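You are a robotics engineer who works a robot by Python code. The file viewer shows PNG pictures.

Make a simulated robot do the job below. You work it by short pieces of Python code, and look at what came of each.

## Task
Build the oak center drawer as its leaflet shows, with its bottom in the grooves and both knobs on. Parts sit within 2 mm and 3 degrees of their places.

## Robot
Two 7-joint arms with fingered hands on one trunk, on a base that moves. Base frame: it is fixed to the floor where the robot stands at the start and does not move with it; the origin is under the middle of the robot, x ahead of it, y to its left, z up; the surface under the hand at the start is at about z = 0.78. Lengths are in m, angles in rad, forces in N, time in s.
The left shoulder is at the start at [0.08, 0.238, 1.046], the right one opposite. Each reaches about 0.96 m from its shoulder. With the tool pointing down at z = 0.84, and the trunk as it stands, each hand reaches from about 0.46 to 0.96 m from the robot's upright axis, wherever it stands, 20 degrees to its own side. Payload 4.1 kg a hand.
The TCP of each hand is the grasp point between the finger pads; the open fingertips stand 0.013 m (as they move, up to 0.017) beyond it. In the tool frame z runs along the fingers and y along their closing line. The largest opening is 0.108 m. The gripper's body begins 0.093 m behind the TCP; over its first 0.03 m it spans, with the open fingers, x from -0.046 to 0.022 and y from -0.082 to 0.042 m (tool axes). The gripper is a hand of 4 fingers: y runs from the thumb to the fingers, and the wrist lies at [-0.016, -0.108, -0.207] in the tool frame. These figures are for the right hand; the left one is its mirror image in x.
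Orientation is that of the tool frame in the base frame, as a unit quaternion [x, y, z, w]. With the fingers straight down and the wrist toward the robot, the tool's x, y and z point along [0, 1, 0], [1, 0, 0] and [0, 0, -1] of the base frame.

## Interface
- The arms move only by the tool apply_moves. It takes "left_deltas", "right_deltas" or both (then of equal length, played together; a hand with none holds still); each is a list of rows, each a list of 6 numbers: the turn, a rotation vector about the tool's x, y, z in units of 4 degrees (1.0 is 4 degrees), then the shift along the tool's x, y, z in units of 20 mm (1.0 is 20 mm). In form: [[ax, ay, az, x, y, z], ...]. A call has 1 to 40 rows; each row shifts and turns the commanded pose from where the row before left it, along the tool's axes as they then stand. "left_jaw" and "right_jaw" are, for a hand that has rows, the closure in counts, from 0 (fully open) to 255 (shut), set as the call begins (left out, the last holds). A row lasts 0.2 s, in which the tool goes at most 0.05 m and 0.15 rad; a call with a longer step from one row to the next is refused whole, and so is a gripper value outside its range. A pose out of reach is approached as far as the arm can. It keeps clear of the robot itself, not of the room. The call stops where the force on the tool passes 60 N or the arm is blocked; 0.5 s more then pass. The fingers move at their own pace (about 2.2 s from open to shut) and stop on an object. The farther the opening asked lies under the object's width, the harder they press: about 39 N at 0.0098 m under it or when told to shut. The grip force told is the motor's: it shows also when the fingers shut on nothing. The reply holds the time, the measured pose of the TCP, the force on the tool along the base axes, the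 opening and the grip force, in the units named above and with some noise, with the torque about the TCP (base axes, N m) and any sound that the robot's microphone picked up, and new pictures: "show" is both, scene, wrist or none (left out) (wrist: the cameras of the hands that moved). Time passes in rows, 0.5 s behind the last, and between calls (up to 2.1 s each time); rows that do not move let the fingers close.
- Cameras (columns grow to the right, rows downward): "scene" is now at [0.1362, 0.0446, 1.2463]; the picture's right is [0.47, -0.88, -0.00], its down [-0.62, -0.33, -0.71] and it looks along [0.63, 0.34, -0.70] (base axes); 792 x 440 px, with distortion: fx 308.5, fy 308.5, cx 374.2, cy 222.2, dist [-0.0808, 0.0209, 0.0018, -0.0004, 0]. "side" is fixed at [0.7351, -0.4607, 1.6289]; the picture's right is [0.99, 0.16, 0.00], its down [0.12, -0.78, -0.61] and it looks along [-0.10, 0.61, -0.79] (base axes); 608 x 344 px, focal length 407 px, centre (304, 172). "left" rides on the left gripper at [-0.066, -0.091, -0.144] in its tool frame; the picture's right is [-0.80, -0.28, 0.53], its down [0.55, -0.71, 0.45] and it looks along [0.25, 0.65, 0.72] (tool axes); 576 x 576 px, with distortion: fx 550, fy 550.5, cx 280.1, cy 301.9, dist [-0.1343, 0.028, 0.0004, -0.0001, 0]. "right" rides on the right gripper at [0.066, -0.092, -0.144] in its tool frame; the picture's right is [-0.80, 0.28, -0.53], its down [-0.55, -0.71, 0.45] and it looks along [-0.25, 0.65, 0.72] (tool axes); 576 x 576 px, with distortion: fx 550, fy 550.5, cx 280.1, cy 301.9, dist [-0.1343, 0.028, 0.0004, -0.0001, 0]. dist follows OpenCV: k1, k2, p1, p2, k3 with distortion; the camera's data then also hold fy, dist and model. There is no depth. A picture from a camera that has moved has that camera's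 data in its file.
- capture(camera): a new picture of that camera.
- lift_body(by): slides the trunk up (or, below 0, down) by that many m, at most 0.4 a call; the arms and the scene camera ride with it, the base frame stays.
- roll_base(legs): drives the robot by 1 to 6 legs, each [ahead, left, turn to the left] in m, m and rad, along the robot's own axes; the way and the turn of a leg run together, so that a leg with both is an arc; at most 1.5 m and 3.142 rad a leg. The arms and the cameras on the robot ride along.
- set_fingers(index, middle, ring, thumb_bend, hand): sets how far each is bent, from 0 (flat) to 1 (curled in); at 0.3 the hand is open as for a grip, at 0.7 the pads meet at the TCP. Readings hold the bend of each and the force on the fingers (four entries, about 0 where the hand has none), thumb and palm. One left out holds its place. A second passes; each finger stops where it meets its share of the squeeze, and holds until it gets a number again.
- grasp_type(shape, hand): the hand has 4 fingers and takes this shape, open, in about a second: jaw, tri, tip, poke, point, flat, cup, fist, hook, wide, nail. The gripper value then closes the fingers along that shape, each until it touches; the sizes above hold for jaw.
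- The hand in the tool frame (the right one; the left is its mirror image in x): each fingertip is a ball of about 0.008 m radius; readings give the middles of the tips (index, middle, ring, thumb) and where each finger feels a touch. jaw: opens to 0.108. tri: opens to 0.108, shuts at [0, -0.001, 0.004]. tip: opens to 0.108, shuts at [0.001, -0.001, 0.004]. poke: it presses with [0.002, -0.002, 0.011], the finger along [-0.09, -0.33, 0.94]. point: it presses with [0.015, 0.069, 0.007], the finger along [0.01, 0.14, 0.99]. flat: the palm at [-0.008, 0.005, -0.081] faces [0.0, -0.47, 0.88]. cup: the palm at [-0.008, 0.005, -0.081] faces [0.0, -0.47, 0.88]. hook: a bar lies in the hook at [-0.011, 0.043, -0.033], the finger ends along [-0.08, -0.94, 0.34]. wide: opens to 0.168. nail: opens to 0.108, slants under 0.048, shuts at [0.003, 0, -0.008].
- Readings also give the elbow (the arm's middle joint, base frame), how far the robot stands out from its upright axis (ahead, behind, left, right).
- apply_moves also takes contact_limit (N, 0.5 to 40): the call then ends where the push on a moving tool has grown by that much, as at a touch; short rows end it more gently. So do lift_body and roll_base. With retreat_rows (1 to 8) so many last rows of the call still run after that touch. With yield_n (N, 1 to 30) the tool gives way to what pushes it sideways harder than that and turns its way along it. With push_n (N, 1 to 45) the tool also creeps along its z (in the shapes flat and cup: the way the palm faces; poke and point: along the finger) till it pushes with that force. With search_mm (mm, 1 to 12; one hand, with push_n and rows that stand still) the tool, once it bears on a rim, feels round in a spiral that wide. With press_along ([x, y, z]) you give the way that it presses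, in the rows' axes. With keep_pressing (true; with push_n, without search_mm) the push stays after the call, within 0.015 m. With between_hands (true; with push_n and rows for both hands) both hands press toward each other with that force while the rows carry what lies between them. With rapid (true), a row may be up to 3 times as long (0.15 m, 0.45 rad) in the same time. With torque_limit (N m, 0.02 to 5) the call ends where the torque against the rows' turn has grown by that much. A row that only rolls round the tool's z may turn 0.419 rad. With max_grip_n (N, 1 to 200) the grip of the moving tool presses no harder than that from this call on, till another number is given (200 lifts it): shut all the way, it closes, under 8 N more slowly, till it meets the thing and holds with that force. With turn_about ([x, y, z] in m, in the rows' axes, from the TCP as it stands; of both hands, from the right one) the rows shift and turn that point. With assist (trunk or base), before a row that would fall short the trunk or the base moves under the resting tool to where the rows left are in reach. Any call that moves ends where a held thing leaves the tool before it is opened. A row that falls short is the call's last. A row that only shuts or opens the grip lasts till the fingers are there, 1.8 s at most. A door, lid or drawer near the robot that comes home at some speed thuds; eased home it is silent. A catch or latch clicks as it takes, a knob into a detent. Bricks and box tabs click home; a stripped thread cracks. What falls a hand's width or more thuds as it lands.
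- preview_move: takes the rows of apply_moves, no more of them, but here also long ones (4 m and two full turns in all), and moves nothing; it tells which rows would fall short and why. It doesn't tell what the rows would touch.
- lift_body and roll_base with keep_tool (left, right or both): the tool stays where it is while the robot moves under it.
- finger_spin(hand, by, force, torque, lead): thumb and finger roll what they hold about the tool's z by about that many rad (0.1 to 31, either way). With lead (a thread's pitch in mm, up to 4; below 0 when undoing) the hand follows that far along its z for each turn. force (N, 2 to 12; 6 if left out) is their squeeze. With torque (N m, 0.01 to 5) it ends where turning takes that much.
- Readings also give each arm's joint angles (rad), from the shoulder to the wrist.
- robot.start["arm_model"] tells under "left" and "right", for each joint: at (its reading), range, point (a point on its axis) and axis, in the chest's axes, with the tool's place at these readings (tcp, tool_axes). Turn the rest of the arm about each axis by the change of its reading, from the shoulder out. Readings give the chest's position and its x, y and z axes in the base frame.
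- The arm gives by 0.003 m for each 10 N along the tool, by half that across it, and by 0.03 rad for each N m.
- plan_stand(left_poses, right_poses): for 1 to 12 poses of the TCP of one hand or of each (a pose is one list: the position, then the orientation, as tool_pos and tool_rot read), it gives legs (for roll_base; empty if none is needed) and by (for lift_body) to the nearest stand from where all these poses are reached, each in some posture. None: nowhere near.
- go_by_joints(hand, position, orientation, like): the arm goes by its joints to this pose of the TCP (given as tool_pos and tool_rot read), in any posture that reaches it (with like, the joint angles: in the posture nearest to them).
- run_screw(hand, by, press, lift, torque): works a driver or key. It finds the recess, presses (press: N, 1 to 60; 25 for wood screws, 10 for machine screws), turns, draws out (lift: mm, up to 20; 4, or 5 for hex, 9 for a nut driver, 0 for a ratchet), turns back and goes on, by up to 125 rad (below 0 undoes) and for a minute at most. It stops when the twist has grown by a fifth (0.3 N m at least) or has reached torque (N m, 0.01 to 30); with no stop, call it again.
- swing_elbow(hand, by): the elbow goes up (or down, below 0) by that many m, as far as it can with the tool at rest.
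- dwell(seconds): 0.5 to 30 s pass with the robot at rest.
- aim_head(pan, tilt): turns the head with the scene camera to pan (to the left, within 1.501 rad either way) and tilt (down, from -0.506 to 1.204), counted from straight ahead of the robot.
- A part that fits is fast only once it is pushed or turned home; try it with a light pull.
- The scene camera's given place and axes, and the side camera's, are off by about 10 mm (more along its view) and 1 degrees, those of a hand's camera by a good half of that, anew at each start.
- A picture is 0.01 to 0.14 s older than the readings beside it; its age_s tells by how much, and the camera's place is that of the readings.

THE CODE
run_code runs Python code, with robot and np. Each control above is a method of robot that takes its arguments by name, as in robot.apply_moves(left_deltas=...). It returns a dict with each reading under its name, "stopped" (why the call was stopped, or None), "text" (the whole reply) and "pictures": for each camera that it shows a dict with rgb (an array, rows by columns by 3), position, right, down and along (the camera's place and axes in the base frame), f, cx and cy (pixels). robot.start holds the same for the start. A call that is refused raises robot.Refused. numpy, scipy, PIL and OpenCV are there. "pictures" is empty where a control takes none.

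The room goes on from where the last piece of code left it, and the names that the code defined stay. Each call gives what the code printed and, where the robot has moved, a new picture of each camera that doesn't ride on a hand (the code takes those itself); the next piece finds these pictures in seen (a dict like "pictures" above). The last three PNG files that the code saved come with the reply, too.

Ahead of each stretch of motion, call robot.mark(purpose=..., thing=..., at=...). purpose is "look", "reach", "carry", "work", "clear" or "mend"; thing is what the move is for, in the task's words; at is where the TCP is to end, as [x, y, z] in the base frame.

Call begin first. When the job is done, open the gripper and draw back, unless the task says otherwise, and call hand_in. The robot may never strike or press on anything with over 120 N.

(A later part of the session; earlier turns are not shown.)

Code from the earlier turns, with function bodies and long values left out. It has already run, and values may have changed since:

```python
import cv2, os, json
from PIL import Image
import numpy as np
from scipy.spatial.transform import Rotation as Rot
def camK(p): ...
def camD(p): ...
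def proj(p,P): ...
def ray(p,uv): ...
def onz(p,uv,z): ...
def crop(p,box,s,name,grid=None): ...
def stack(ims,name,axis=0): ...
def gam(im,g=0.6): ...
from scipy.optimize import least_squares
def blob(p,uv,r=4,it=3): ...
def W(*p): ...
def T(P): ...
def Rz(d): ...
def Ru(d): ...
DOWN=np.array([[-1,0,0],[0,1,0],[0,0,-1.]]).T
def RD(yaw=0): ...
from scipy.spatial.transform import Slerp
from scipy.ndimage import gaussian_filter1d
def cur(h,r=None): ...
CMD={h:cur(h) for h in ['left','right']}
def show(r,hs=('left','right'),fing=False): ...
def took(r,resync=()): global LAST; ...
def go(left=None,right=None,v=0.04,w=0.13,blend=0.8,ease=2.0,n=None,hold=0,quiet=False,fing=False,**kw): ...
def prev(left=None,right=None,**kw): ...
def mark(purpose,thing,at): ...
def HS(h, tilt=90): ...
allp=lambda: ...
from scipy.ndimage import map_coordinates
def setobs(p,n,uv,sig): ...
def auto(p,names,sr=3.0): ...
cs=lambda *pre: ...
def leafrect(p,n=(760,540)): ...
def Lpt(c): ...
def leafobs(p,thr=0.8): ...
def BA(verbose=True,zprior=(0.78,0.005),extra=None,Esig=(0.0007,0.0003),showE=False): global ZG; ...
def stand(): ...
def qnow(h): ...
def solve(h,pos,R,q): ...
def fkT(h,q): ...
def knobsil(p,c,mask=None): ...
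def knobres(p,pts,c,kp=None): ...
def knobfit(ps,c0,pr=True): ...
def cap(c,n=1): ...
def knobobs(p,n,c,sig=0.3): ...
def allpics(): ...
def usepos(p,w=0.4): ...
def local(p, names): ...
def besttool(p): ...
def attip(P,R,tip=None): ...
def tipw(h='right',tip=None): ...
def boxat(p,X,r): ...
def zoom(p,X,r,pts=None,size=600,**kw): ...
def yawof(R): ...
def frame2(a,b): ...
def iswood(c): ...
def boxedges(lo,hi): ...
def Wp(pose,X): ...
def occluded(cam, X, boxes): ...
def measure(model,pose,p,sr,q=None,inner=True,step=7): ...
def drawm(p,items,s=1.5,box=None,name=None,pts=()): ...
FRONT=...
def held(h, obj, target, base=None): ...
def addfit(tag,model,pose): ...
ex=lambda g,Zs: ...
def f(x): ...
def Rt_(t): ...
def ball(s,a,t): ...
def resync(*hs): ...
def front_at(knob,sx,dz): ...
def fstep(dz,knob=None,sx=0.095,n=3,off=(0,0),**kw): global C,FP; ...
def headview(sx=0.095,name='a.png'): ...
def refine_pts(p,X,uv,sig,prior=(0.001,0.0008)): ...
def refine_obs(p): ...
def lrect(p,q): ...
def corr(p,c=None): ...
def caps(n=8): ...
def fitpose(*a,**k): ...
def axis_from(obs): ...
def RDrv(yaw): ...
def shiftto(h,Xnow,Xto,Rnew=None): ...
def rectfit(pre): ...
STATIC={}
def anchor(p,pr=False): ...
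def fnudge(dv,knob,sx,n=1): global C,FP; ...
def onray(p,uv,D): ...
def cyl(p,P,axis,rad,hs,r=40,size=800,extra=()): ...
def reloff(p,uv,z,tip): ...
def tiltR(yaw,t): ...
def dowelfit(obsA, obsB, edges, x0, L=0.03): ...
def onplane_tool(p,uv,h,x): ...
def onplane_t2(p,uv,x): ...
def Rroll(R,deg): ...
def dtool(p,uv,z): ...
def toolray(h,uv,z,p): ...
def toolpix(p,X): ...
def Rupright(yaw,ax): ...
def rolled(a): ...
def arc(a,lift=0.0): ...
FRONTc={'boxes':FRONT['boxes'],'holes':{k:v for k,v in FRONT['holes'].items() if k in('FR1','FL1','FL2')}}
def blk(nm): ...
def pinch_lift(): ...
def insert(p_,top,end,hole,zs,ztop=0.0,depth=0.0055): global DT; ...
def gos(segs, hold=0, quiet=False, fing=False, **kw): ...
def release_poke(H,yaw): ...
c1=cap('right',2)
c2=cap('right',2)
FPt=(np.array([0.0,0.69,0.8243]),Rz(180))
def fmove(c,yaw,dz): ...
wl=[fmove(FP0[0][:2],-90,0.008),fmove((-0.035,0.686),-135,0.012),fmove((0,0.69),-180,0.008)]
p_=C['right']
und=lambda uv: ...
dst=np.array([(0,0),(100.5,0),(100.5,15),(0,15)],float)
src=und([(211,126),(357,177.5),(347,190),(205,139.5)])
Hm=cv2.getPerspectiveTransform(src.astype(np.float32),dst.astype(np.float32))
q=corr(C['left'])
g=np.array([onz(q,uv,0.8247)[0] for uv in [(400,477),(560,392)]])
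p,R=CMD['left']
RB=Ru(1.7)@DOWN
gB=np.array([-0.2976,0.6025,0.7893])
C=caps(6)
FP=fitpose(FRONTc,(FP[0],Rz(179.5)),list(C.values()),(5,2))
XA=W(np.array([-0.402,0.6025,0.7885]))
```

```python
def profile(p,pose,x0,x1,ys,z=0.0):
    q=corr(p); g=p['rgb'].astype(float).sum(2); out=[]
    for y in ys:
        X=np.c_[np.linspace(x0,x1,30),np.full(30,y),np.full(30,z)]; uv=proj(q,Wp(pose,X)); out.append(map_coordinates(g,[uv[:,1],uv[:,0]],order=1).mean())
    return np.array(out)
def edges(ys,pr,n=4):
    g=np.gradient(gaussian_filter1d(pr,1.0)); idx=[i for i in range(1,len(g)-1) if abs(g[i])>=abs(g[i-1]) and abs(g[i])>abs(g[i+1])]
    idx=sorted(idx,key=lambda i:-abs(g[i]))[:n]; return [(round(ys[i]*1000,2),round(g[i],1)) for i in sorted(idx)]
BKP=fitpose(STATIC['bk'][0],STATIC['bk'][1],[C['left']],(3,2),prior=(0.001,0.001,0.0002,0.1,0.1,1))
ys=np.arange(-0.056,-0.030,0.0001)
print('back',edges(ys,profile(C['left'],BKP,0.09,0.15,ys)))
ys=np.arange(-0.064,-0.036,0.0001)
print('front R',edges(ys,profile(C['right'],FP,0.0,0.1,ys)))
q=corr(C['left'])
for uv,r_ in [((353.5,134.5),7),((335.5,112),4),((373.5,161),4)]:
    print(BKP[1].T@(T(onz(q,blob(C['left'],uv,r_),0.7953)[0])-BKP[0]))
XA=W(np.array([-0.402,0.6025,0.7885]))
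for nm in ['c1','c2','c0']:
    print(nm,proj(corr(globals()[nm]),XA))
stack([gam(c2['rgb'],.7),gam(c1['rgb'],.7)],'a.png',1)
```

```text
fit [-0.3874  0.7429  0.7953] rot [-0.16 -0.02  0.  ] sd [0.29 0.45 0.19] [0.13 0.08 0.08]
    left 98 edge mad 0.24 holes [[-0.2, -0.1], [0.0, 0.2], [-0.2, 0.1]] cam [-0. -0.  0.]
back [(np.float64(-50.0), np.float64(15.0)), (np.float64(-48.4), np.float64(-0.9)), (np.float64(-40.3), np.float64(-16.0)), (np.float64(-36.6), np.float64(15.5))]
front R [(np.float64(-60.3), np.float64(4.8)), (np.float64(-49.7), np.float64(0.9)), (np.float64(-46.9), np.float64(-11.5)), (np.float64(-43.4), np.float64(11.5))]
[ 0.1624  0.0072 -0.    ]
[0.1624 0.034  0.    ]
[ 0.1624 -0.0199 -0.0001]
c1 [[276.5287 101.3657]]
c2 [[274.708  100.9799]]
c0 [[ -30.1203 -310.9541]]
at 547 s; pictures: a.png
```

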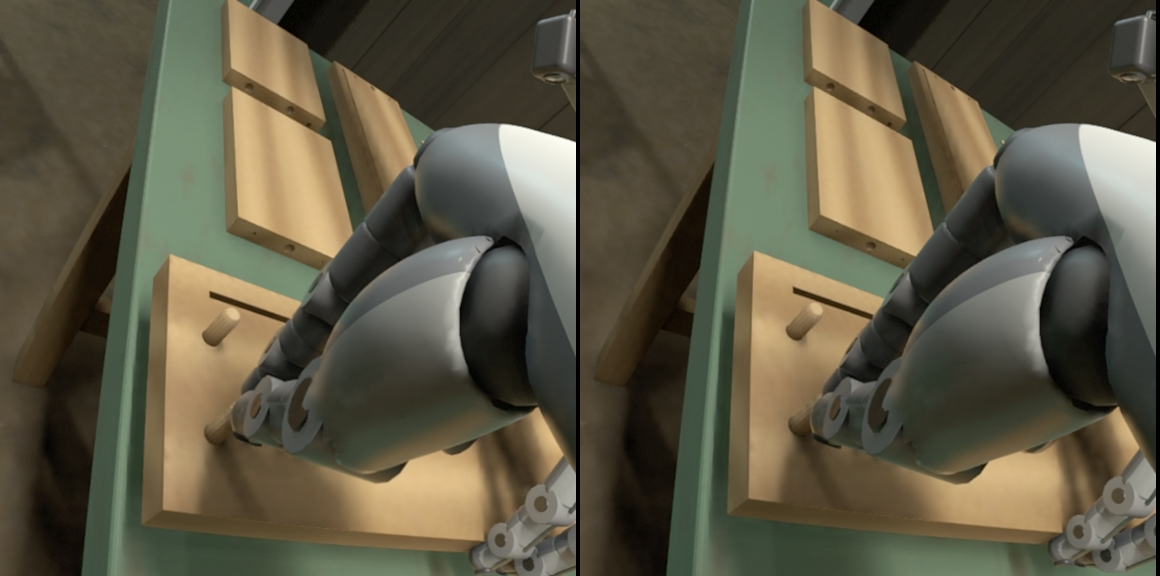

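```python
SIDE=STATIC['B'][0]; BP=fitpose(SIDE,STATIC['B'][1],[C['left'],C['scene']],(3,2),prior=(0.001,0.001,0.0002,0.1,0.1,1))
tp,tR=besttool(C['left'])
gB=np.array([-0.290,0.6025,0.7905]); p=CMD['left'][0]+(gB-tp)*[1,0.7,1]
mark('reach','right side',gB)
r=go(left=[p+[0,0,0.018],p],v=0.012,ease=1,contact_limit=5,left_jaw=70,fing=True)
r=go(left=[CMD['left'][0]],n=6,ease=0,left_jaw=255,max_grip_n=22,fing=True)
STATIC.pop('B')
```

```text
fit [-0.2977  0.6026  0.7961] rot [-0.01 -0.    0.03] sd [0.28 0.36 0.2 ] [0.1  0.09 0.09]
    left 72 edge mad 0.03 holes  cam [0.  0.1 0.1]
    scene 17 edge mad 0.11 holes  cam [ 0. -0. -0.]
left p [-0.2911  0.6022  0.7912] d(mm) [-1.   1.3  0.3] dR [-0.1  0.1 -0.4] F [ 0.3  0.3 -0.9] M [-0.01  0.02  0.01] w 0.1223 g 0.0
   ff [0.0, 0.0, 0.0, 0.0, 0.0, 0.0] tips [[-0.0075, 0.0686, -0.0001], [0.01, 0.0679, -0.0003], [0.0279, 0.0695, -0.0027], [0.0077, -0.0684, -0.0018]] bend [0.27, 0.27, 0.26, 0.12]
  | left joints allow a turn about the tool's z of: [1.396, -1.396]
left p [-0.2905  0.6015  0.7917] d(mm) [-0.4  0.6  0.8] dR [-0.4  0.2 -0.1] F [-0.8 -0.9  2.7] M [-0.13  0.02  0.01] w 0.0976 g 21.6
   ff [11.0, 6.5, 3.0, 0.0, 22.8, 0.0] tips [[-0.0082, 0.0542, 0.005], [0.0097, 0.0553, 0.0038], [0.0285, 0.0551, 0.0001], [0.0075, -0.0556, 0.0038]] bend [0.35, 0.35, 0.36, 0.34]
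  | left_mean force: [-0.35, 0.0, 1.51] | left_touch: [[-0.0071, 0.049, 0.0011], [0.0094, 0.0506, 0.0047], [0.0279, 0.0492, -0.0002], [0.0056, -0.0516, -0.0009]] | right_mean force: [-0.11, 0.04, 0.16] | left joints allow a turn about the tool's z of: [1.396, -1.396]
at 552 s; pictures: scene, side
```

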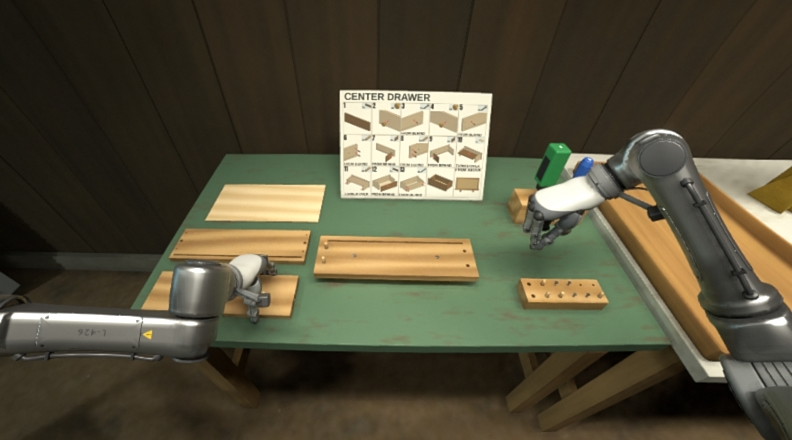

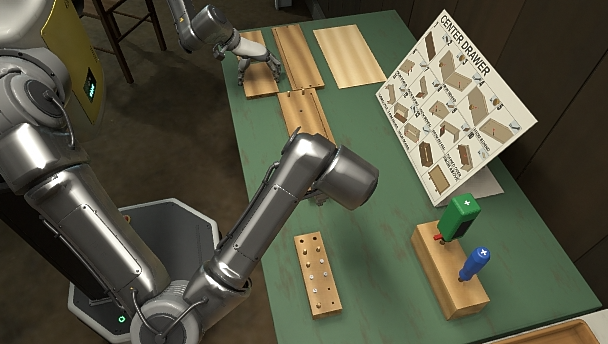

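```python
c_=cap('left',3); anchor(c_); s_=cap('scene',3); anchor(s_)
BP=fitpose(SIDE,BP,[c_,s_],(5,2),prior=(0.003,0.003,0.0005,1,1,2))
def flat(po): return (po[0]*[1,1,0]+[0,0,0.8243],Rz(np.degrees(np.arctan2(po[1][1,0],po[1][0,0]))))
def sideB_at(F,gap): 
    return (F[0]+F[1]@np.array([0.170,-0.0065,0.07525+gap]),F[1]@np.array([[0,0,1.],[0,-1,0],[1,0,0]]))
tB=held('left',BP,sideB_at(flat(FP),0.018+0.008)); print(tB[0])
p,R=CMD['left']
Rm=Slerp([0,1],Rot.from_matrix([R,tB[1]]))
wl=[p+[0,0,0.05],(np.array([-0.26,0.64,0.915]),Rm(0.45).as_matrix()),(tB[0]+[-0.015,-0.005,0.022],Rm(0.95).as_matrix()),(tB[0]+[0,0,0.012],tB[1])]
hold_=attip((0.07,0.689,0.8243-0.002),RD(90),np.array([0.002,0,0.0125]))
wr=[(hold_[0]+[0.03,0,0.04],hold_[1]),hold_[0]+[0,0,0.012]]
prev(left=wl,right=wr)
mark('carry','right side',tB[0]-[0,0,0.026])
r=gos([dict(left=wl,right=wr,v=0.03,w=0.11),dict(left=[tB],right=[hold_],n=5,ease=1)],hold=1,fing=True)
C=caps(4)
stack([gam(C['right']['rgb'],.8),gam(C['left']['rgb'],.8)],'b.png',1)
```

```text
fit [-0.2993  0.6004  0.7964] rot [ 0.34 -1.09 -0.11] sd [0.45 0.8  0.5 ] [0.47 0.44 0.07]
    left 61 edge mad 0.07 holes  cam [-1.4 -3.3 -0.2]
    scene 13 edge mad 0.57 holes  cam [0. 0. 0.]
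[-0.164   0.6971  0.9346]
16 rows: every row is in reach
left fingertips at the last pose, as now bent (base frame): [[0.627, 0.446, 0.955], [0.626, 0.447, 0.936], [0.625, 0.452, 0.919], [0.525, 0.404, 0.939]]
right fingertips at the last pose, as now bent (base frame): [[0.66, 0.211, 0.843], [0.672, 0.209, 0.909], [0.689, 0.214, 0.917], [0.663, 0.203, 0.845]]
left p [-0.1665  0.6977  0.9344] d(mm) [-2.5  0.6 -0.2] dR [-0.2  0.1 -0. ] F [ 0.1  0.2 -1.7] M [0.01 0.03 0.03] w 0.0977 g 21.8
   ff [10.7, 6.8, 3.7, 0.0, 21.1, 0.0] tips [[-0.0084, 0.0544, 0.0051], [0.0087, 0.0554, 0.0038], [0.0263, 0.0556, 0.0003], [0.0075, -0.0556, 0.0038]] bend [0.35, 0.35, 0.35, 0.34]
right p [0.0706 0.6902 0.8377] d(mm) [ 0.6 -0.8  2.9] dR [ 0.2 -0.  -0.2] F [0.5 0.2 3.4] M [-0.01 -0.06 -0.02] w 0.0 g 24.9
   ff [0.0, 0.0, 0.1, 0.1, 0.0, 0.1] tips [[0.002, 0.0049, 0.0046], [-0.009, -0.0033, -0.0615], [-0.0269, -0.0053, -0.069], [0.0013, -0.0046, 0.0036]] bend [0.69, 0.99, 1.0, 0.7]
  | left_touch: [[-0.01, 0.0495, 0.0011], [0.0093, 0.0497, 0.0038], [0.0272, 0.0486, 0.0001], [0.0058, -0.0509, -0.0027]] | left joints allow a turn about the tool's z of: [6.283, -0.873] | right joints allow a turn about the tool's z of: [2.443, -2.793]
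at 562 s; pictures: scene, side, b.png
```

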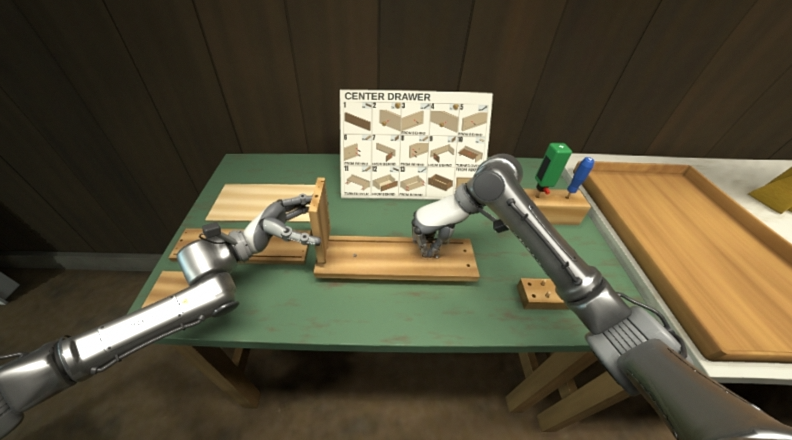

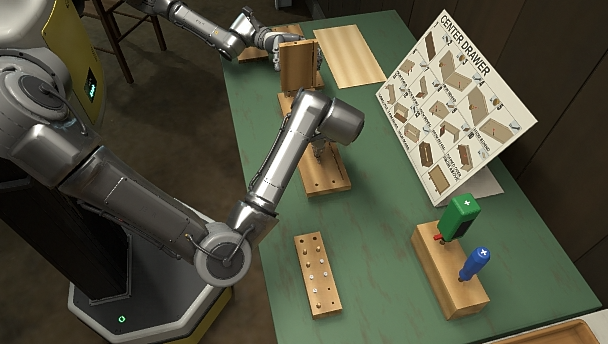

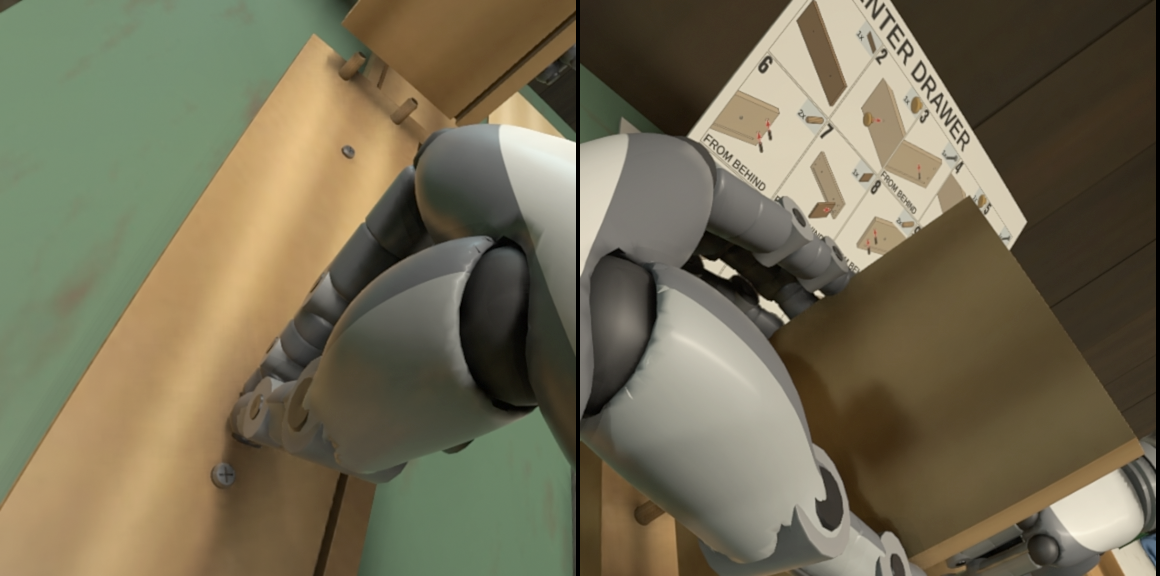

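```python
FRONTd={'boxes':FRONT['boxes'],'holes':{k:v for k,v in FRONT['holes'].items() if k in('FL1','FL2')}}
def relB(guess,pr=True):
    global FP,BP
    FP=fitpose(FRONTd,FP,list(C.values()),(4,2),pr=pr,camsig=0.0002,prior=(0.003,0.003,0.0005,1,0.5,2))
    BP=fitpose(SIDE,guess,list(C.values()),(8,4,2),pr=pr,camsig=0.0002)
    out=[]
    for y in (-0.0215,0.0215):
        h=FP[1].T@(T(Wp(BP,(-0.07525,-0.0065+y,-0.0075)))-FP[0])-np.array([0.1625,-y,0]); out.append(h*1000)
    dR=np.degrees(Rot.from_matrix(BP[1]@sideB_at(FP,0)[1].T).as_rotvec())
    print('holes-dowels (front axes, mm)',np.round(out,2).tolist(),'rot (bench)',dR.round(2)); return out
relB(sideB_at(flat(FP),0.026))
dw=[Wp(FP,(0.1625,y,z)) for y in (-0.0215,0.0215) for z in (0,0.018)]
hs=[Wp(BP,(-0.07525,-0.0065+y,-0.0075)) for y in (-0.0215,0.0215)]
stack([drawm(C['right'],[(SIDE,BP),(FRONTd,FP)],s=4,box=(300,0,540,180),pts=dw+hs),drawm(C['scene'],[(SIDE,BP),(FRONTd,FP)],s=6,box=(290,170,370,290),pts=dw+hs)],'a.png',1)
```

```text
fit [-0.0003  0.6879  0.8242] rot [ -0.16   0.56 179.26] sd [0.26 0.27 0.35] [0.26 0.12 0.09]
    left 15 edge mad 0.16 holes  cam [-0.  0. -0.]
    right 15 edge mad 0.15 holes  cam [ 0.  -0.1 -1.1]
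    scene 76 edge mad 0.11 holes [[-0.2, -0.0], [0.2, -0.0]] cam [-0. -0.  0.]
    side 18 edge mad 0.13 holes [[0.2, -0.1], [0.2, -0.1]] cam [0. 0. 0.]
fit [-0.1694  0.6971  0.9273] rot [ -1.21 -88.82  -0.79] sd [0.25 0.28 0.34] [0.07 0.19 0.15]
    left 89 edge mad 0.09 holes  cam [-0.4 -0.7  1.6]
    right 18 edge mad 0.22 holes  cam [ 0.1  0.1 -0.1]
    scene 38 edge mad 0.25 holes  cam [0. 0. 0.]
    side 12 edge mad 0.17 holes  cam [-0. -0.  0.]
holes-dowels (front axes, mm) [[0.92, 0.11, 28.06], [0.52, 0.11, 28.11]] rot (bench) [ 0.09  1.27 -0.54]
at 562 s; pictures: a.png
```

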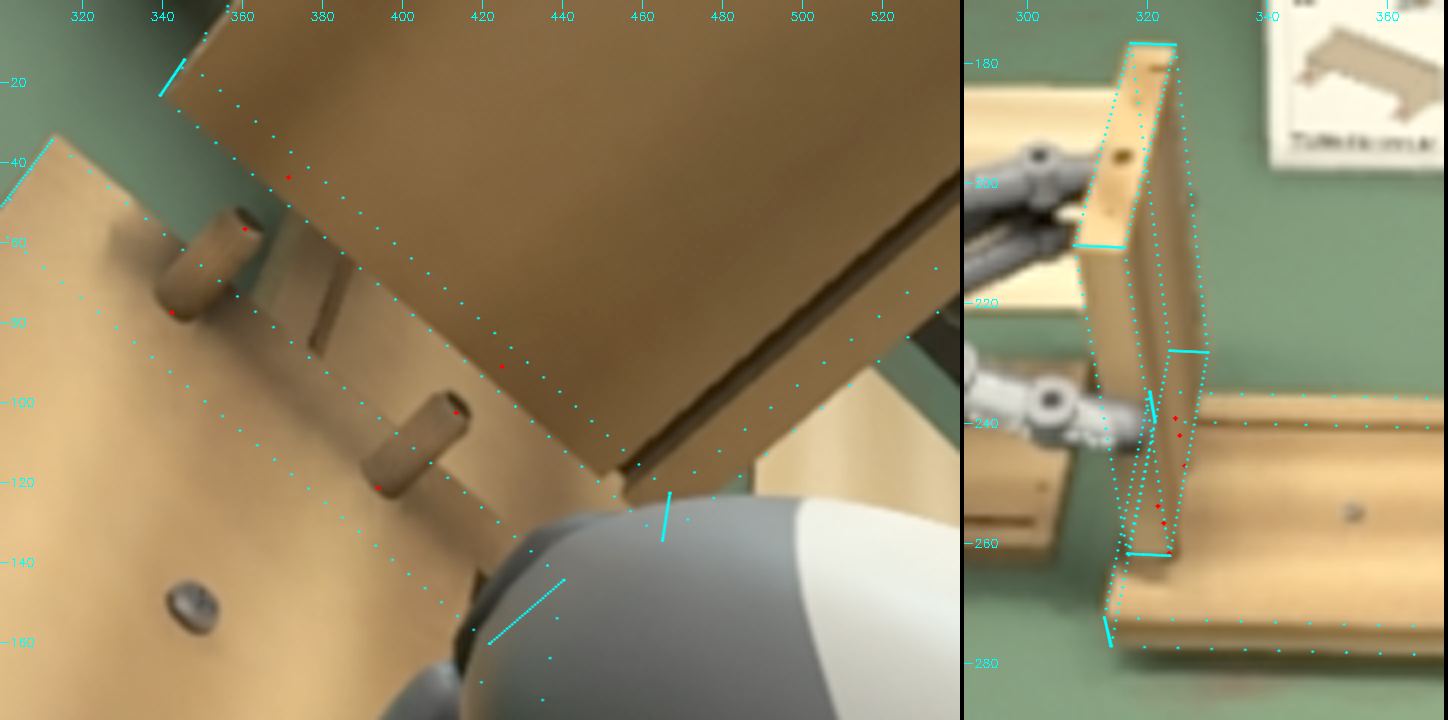

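```python
def camfix(p,obs,sig=0.002):
    q0=corr(p)
    def f(x):
        q=dict(q0); q['position']=q0['position']+x
        return np.concatenate([(proj(q,X)[0]-uv)/0.5 for X,uv in obs]+[x/sig])
    s=least_squares(f,np.zeros(3),x_scale=1e-3); q=dict(q0); q['position']=q0['position']+s.x; print('camfix',T(s.x*1000).round(2),s.fun[:-3].round(1)); return q
kr_=blob(C['right'],(348,151),8); 
obs=[(Wp(FP,(0.1625,0.0215,0.018)),(361.5,54.3)),(Wp(FP,(0.1625,-0.0215,0.018)),(413.7,100.3)),(Wp(FP,(0.1821,0.0517,0)),(313.5,32.5)),(Wp(FP,(0.095,0,0.003)),(349,150.5)),(Wp(FP,(-0.095,0,0.003)),(225,474.5))]
q=camfix(C['right'],obs)
def onx(q,uv,pose,x):
    o=pose[1].T@(T(q['position'])-pose[0]); d=pose[1].T@T(ray(q,uv)[0]); return o+d*(x-o[0])/d[0]
xin=(FP[1].T@(T(Wp(BP,(-0.07525,0,-0.015)))-FP[0]))[0]; print('inner x',xin)
print('near corner',onx(q,(340,23),FP,xin),'expected y',-0.0065+0.05025,'groove',onx(q,(450.7,118.5),FP,xin),onx(q,(456,123),FP,xin))
Image.fromarray(gam(crop(C['right'],(300,0,480,170),8,None,10),.6)).save('a.png')
```

```text
camfix [-1.07  0.13 -1.9 ] [ 1.5  1.5  3.3  2.   0.3  0.7  4.6 -0.1 -5.3 -2.1]
inner x 0.15565817868918122
near corner [0.1557 0.0438 0.0269] expected y 0.043750000000000004 groove [ 0.1557 -0.0427  0.0277] [ 0.1557 -0.047   0.0278]
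at 562 s; pictures: a.png
```

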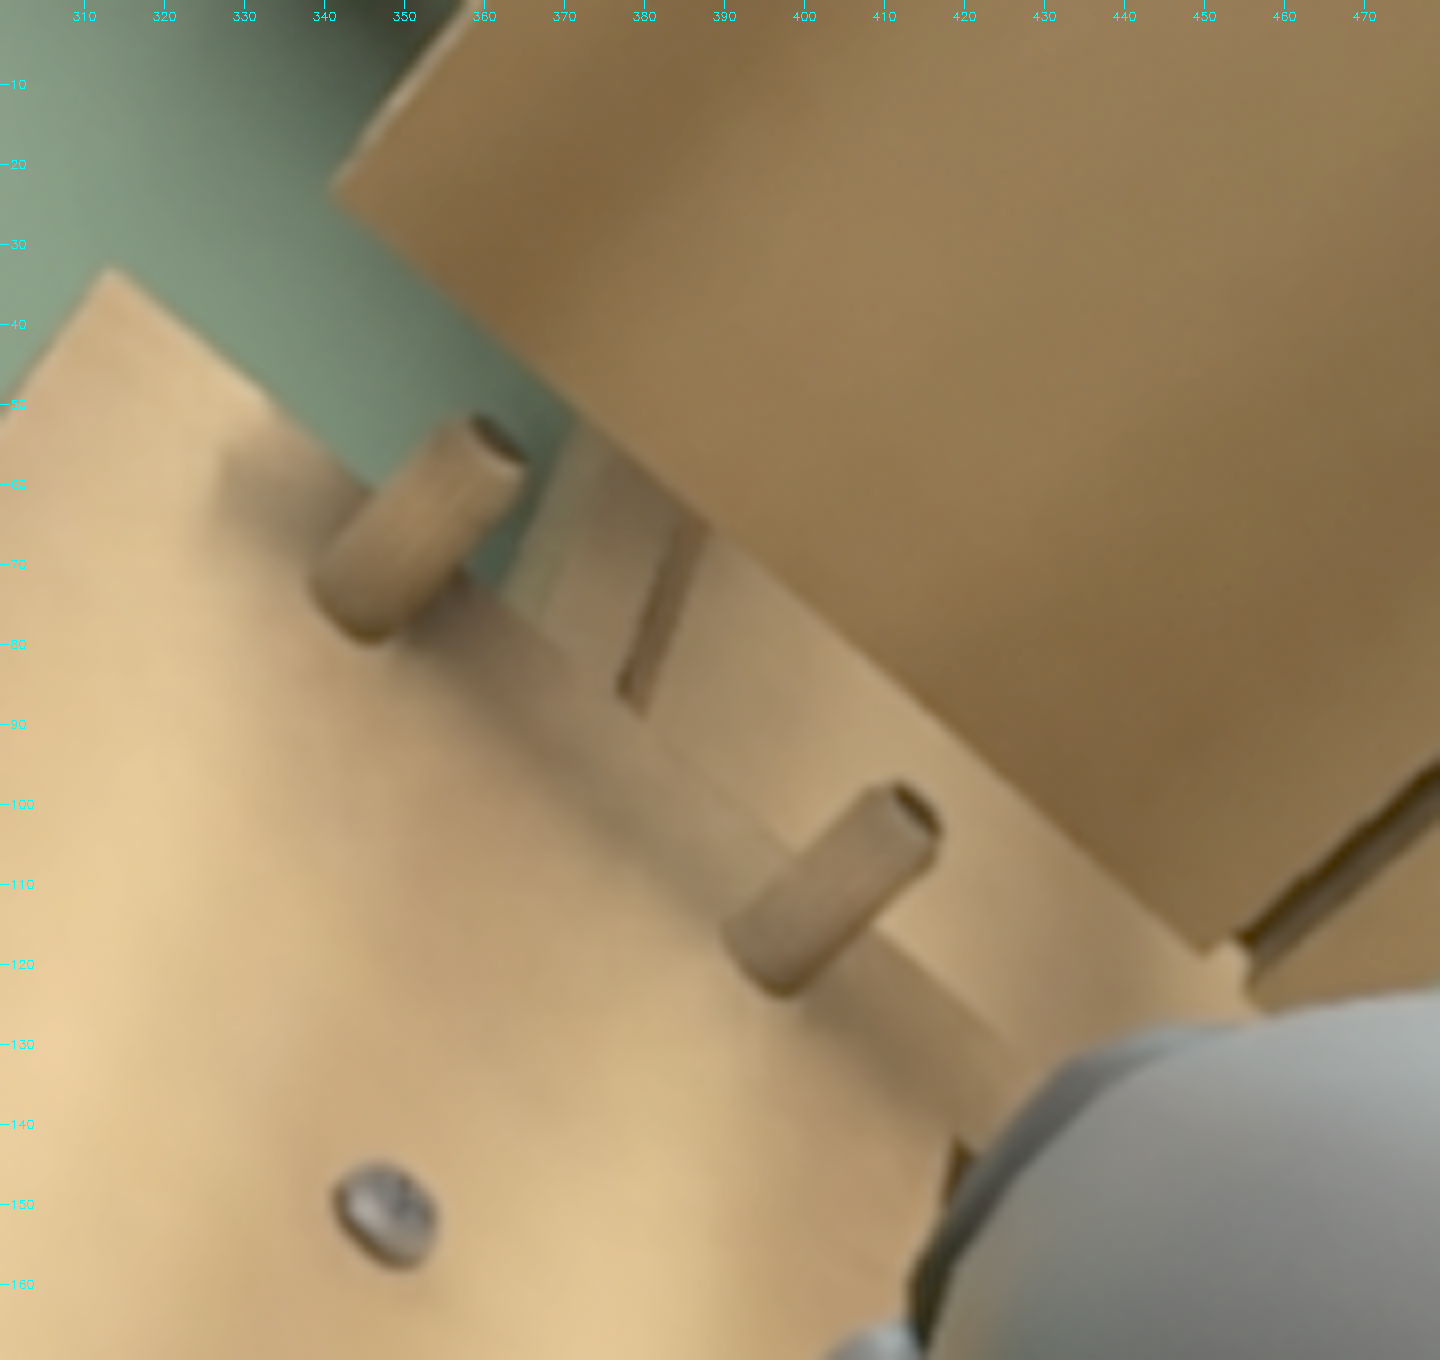

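```python
F0=(FP[0],flat(FP)[1])
t1=held('left',BP,sideB_at(F0,0.022)); t2=held('left',BP,sideB_at(F0,0.006))
mark('work','right side',t2[0])
z0=cur('left')[0][2]
r=gos([dict(left=[t1],n=3,ease=0),dict(left=[t2],n=10,ease=0)],contact_limit=7,fing=True)
print('sank',z0-cur('left')[0][2]); show(r,['right'])
C=caps(3); relB(sideB_at(F0,0.028-(z0-cur('left')[0][2])),False)
Image.fromarray(gam(crop(C['right'],(300,0,480,170),5,None,10),.6)).save('a.png')
```

```text
STOPPED: stopped in row 12 (left hand): the force on the tool changed by as much as was asked; the commanded pose now lies on the row's line, as far along as the tool got
left p [-0.1677  0.6977  0.9198] d(mm) [-2.7  1.   7. ] dR [-0.1  0.  -0.2] F [-0.4 -0.8  1.6] M [-0.1  -0.01 -0.03] w 0.0977 g 21.9
   ff [10.6, 6.5, 3.5, 0.0, 20.8, 0.0] tips [[-0.0084, 0.0544, 0.0051], [0.0087, 0.0554, 0.0038], [0.0263, 0.0556, 0.0003], [0.0075, -0.0556, 0.0038]] bend [0.35, 0.35, 0.35, 0.34]
  | left_touch: [[-0.0091, 0.0479, 0.0003], [0.0092, 0.0487, 0.004], [0.0276, 0.0488, -0.0002], [0.0053, -0.0507, -0.002]] | left joints allow a turn about the tool's z of: [6.283, -0.873] | stopped in row 12 (left hand): the force on the tool changed by as much as was asked; the commanded pose now lies on the row's line, as far along as the tool got
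sank 0.014600000000000057
STOPPED: stopped in row 12 (left hand): the force on the tool changed by as much as was asked; the commanded pose now lies on the row's line, as far along as the tool got
right p [0.0709 0.6902 0.8376] d(mm) [ 0.9 -0.8  2.8] dR [ 0.2 -0.  -0.2] F [-0.3  0.   3.2] M [-0.01  0.    0.02] w 0.0 g 25.3
  | left_touch: [[-0.0091, 0.0479, 0.0003], [0.0092, 0.0487, 0.004], [0.0276, 0.0488, -0.0002], [0.0053, -0.0507, -0.002]] | left joints allow a turn about the tool's z of: [6.283, -0.873] | stopped in row 12 (left hand): the force on the tool changed by as much as was asked; the commanded pose now lies on the row's line, as far along as the tool got
holes-dowels (front axes, mm) [[0.65, 0.53, 13.86], [0.96, 0.53, 14.0]] rot (bench) [0.19 0.39 0.42]
at 565 s; pictures: scene, side, a.png
```

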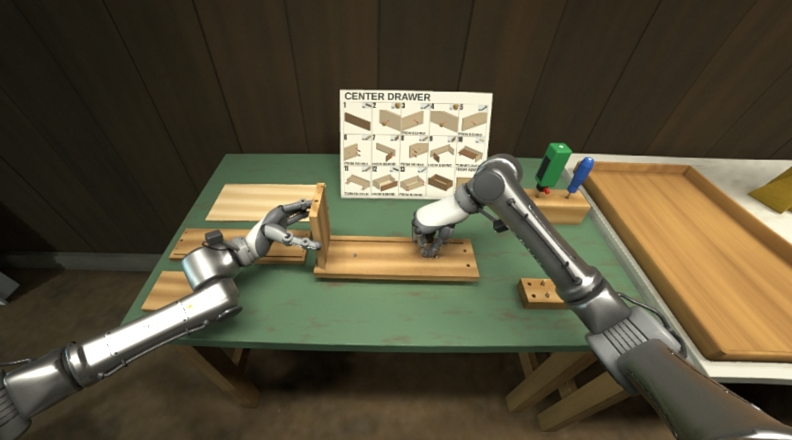

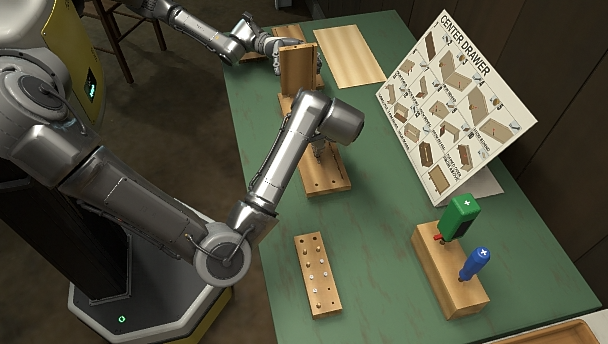

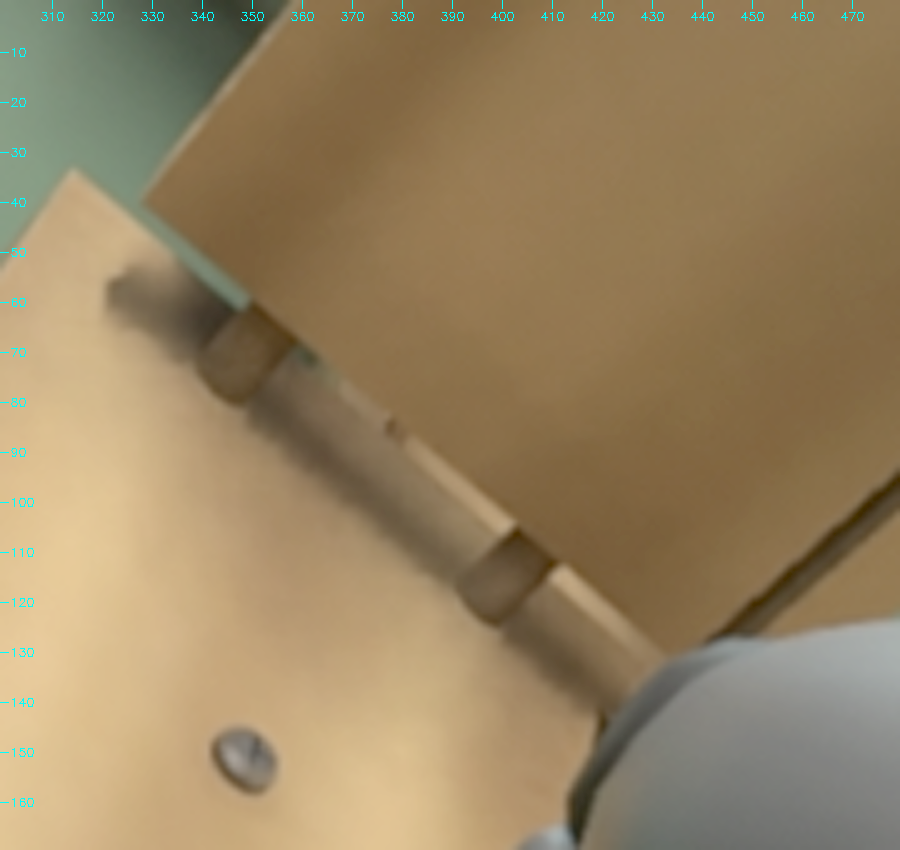

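```python
z0=cur('left')[0][2]
go(right=[CMD['right'][0]+[0,0,-0.005]],n=2,ease=0,quiet=True)
r=go(left=[CMD['left'][0]+[0,0,-0.022]],v=0.002,ease=0,contact_limit=30,max_grip_n=35,fing=True)
print('sank',z0-cur('left')[0][2]); show(r,['right'])
C=caps(3); relB(sideB_at(F0,0.014-(z0-cur('left')[0][2])*0.7),False)
print('pitch',np.degrees(np.arcsin(FP[1][2,0])),'roll',np.degrees(np.arcsin(FP[1][2,1])))
Image.fromarray(gam(crop(C['right'],(300,0,480,170),5,None,10),.6)).save('a.png')
```

```text
left p [-0.1673  0.6967  0.9074] d(mm) [ 0.5 -1.   9.6] dR [ 0.2 -0.5 -0.1] F [-1.3 -0.3 20.2] M [-0.22 -0.01  0.02] w 0.0981 g 34.8
   ff [20.6, 11.6, 5.1, 0.0, 37.8, 0.1] tips [[-0.0114, 0.0554, 0.0049], [0.0087, 0.0554, 0.0038], [0.0266, 0.0565, -0.0003], [0.0056, -0.0554, 0.0027]] bend [0.34, 0.35, 0.35, 0.34]
  | left_touch: [[-0.0117, 0.0509, 0.0011], [0.0089, 0.0515, 0.0043], [0.0274, 0.0503, 0.0004], [0.0055, -0.0483, -0.0017]] | right_touch: [-, -, -, [0.0044, -0.0053, 0.0083]] | left joints allow a turn about the tool's z of: [6.109, -0.873]
sank 0.012399999999999967
right p [0.0707 0.6898 0.8375] d(mm) [ 0.7 -1.2  7.7] dR [ 0.3 -0.1 -0.3] F [-1.7 -0.  10.3] M [-0.03 -0.09 -0.02] w 0.0 g 24.6
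  | left_touch: [[-0.0117, 0.0509, 0.0011], [0.0089, 0.0515, 0.0043], [0.0274, 0.0503, 0.0004], [0.0055, -0.0483, -0.0017]] | right_touch: [-, -, -, [0.0044, -0.0053, 0.0083]] | left joints allow a turn about the tool's z of: [6.109, -0.873]
holes-dowels (front axes, mm) [[-0.44, -0.3, 10.57], [-0.47, -0.3, 10.48]] rot (bench) [-0.13 -0.09 -0.04]
pitch -0.05263818216750793 roll 0.4977701310805842
at 570 s; pictures: scene, side, a.png
```

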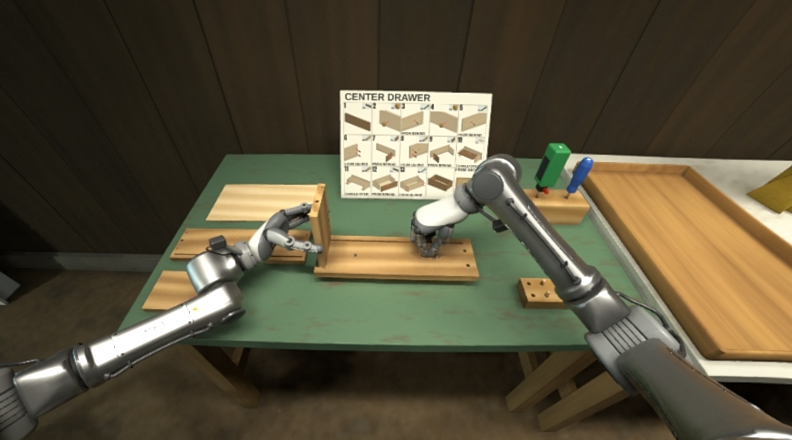

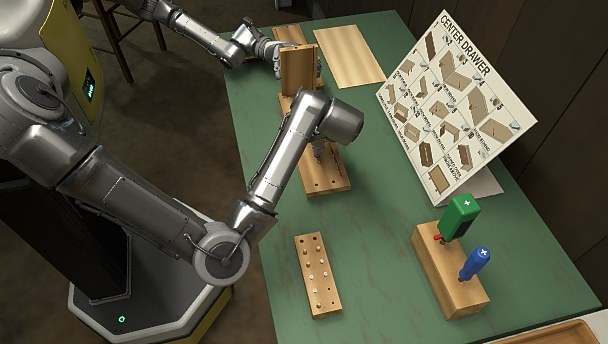

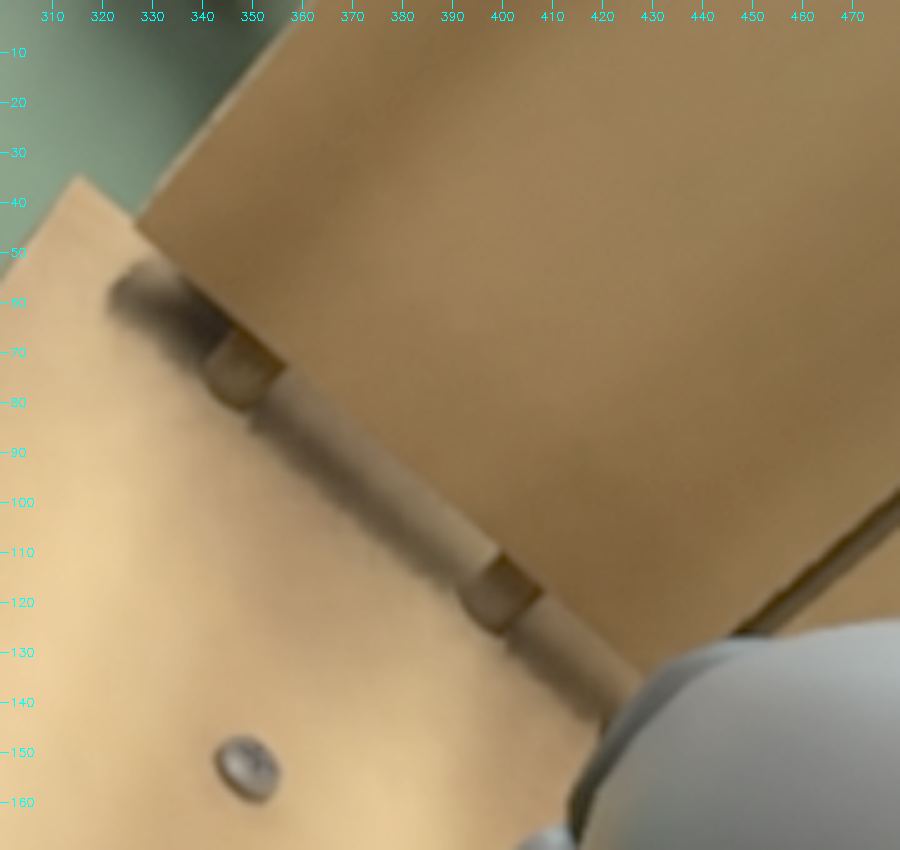

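```python
p=cur('left')[0]; R=CMD['left'][1]; pc=CMD['left'][0]
topB=T(Wp(BP,(0.07525,-0.0065,-0.0075))); print(topB)
SHL=np.array([-0.002,-0.001,0.0125]); RSL=Rupright(0,np.array([0,-0.08,0.997]))
tp_=attip(topB+[0,0,0.005],RSL,SHL)
mark('work','right side',tp_[0]-[0,0,0.015])
gos([dict(left=[pc+[0,0,0.008]],n=2,ease=0)],quiet=True)
pc=CMD['left'][0]
gos([dict(left=[pc],n=3,ease=0),dict(left=[pc+[-0.02,0,0.02],(np.array([-0.195,0.697,0.99]),HS('left',45)),(tp_[0]+[0,0,0.018],RSL)])],left_jaw=62,quiet=True)
took(robot.grasp_type(shape='tip',hand='left'))
r=gos([dict(left=[CMD['left'][0]],n=6,ease=0),dict(left=[tp_],n=5,ease=1)],hold=1,left_jaw=255,max_grip_n=25,fing=True)
C=caps(3); relB(BP,False)
topB=T(Wp(BP,(0.07525,-0.0065,-0.0075))); print(topB,tipw('left',SHL))
stack([zoom(C['left'],W(topB),100,[W(topB),W(tipw('left',SHL))],size=600),zoom(C['scene'],W(topB),30,[W(topB),W(tipw('left',SHL))],size=600)],'a.png',1)
```

```text
[-0.1622  0.6929  0.9853]
left p [-0.164   0.6921  1.0026] d(mm) [ 0.2 -0.9 -0.3] dR [ 0.1 -0.1 -0. ] F [0.6 0.4 0. ] M [-0.01  0.    0.01] w 0.0068 g 0.1
   ff [0.0, 0.0, 0.0, 0.1, 0.0, 0.0] tips [[-0.0017, 0.0042, 0.0038], [0.0098, -0.0042, -0.052], [0.0265, -0.0082, -0.0588], [0.0014, -0.0207, 0.0028]] bend [0.7, 0.93, 0.95, 0.62]
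  | left joints allow a turn about the tool's z of: [4.538, -1.396]
holes-dowels (front axes, mm) [[0.36, -0.8, 10.49], [0.38, -0.8, 10.39]] rot (bench) [-0.13  0.16  0.03]
[-0.1624  0.6921  0.9853] [-0.162   0.6921  0.9901]
at 585 s; pictures: scene, side, a.png
```

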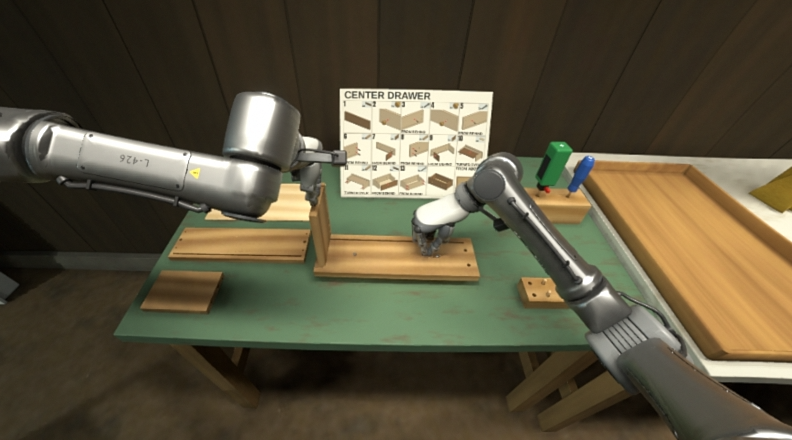

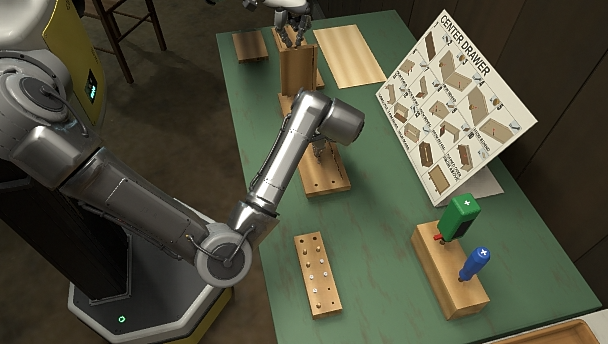

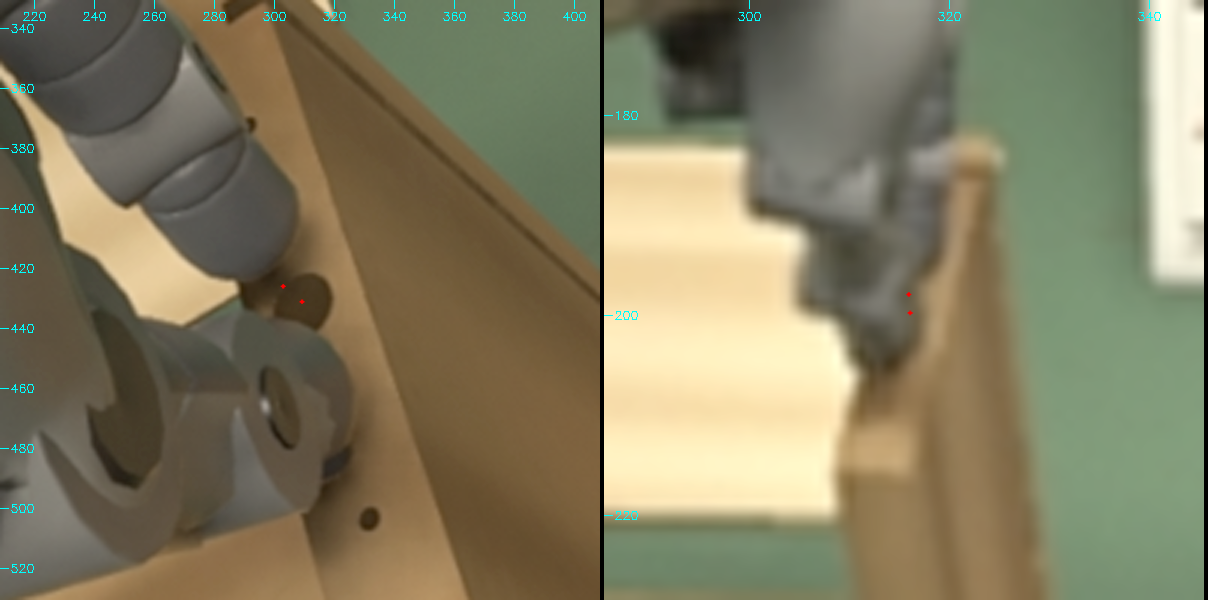

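```python
p=CMD['left'][0]+[0.001,0.005,0]
r=gos([dict(left=[p+[0,0,-0.003]],n=2,ease=0),dict(left=[p+[0,0,-0.034]],n=14,ease=0)],contact_limit=40,fing=True)
show(r,['right'])
C=caps(3); relB(sideB_at(F0,0.005),False)
print('pitch',np.degrees(np.arcsin(FP[1][2,0])),'roll',np.degrees(np.arcsin(FP[1][2,1])))
Image.fromarray(gam(crop(C['right'],(300,0,480,170),5,None,10),.6)).save('a.png')
```

```text
STOPPED: stopped in row 16 (left hand): the force on the tool changed by as much as was asked; the commanded pose now lies on the row's line, as far along as the tool got
left p [-0.1622  0.6984  0.9928] d(mm) [ 1.1  0.4 23.9] dR [ 0.2 -0.3 -0. ] F [ 0.2 -0.1  3.2] M [-0.04 -0.04  0.02] w 0.0 g 25.4
   ff [0.0, 0.1, 0.0, 0.1, 0.0, 0.0] tips [[-0.0017, 0.0042, 0.0038], [0.0092, -0.0032, -0.0629], [0.0281, -0.0046, -0.0705], [-0.0024, -0.0052, 0.0017]] bend [0.69, 1.0, 1.0, 0.71]
  | left joints allow a turn about the tool's z of: [4.538, -1.396] | stopped in row 16 (left hand): the force on the tool changed by as much as was asked; the commanded pose now lies on the row's line, as far along as the tool got
STOPPED: stopped in row 16 (left hand): the force on the tool changed by as much as was asked; the commanded pose now lies on the row's line, as far along as the tool got
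right p [0.0714 0.6909 0.8374] d(mm) [ 1.4 -0.1  7.6] dR [ 0.1  0.1 -0.2] F [-1.   1.1  3.8] M [-0.04  0.03 -0.02] w 0.0 g 25.0
  | left joints allow a turn about the tool's z of: [4.538, -1.396] | stopped in row 16 (left hand): the force on the tool changed by as much as was asked; the commanded pose now lies on the row's line, as far along as the tool got
holes-dowels (front axes, mm) [[-2.33, 4.05, 7.62], [-1.95, 4.07, 6.33]] rot (bench) [-1.74 -0.67  0.53]
pitch 0.07395902842986721 roll 0.5960246275342558
at 589 s; pictures: scene, side, a.png
```

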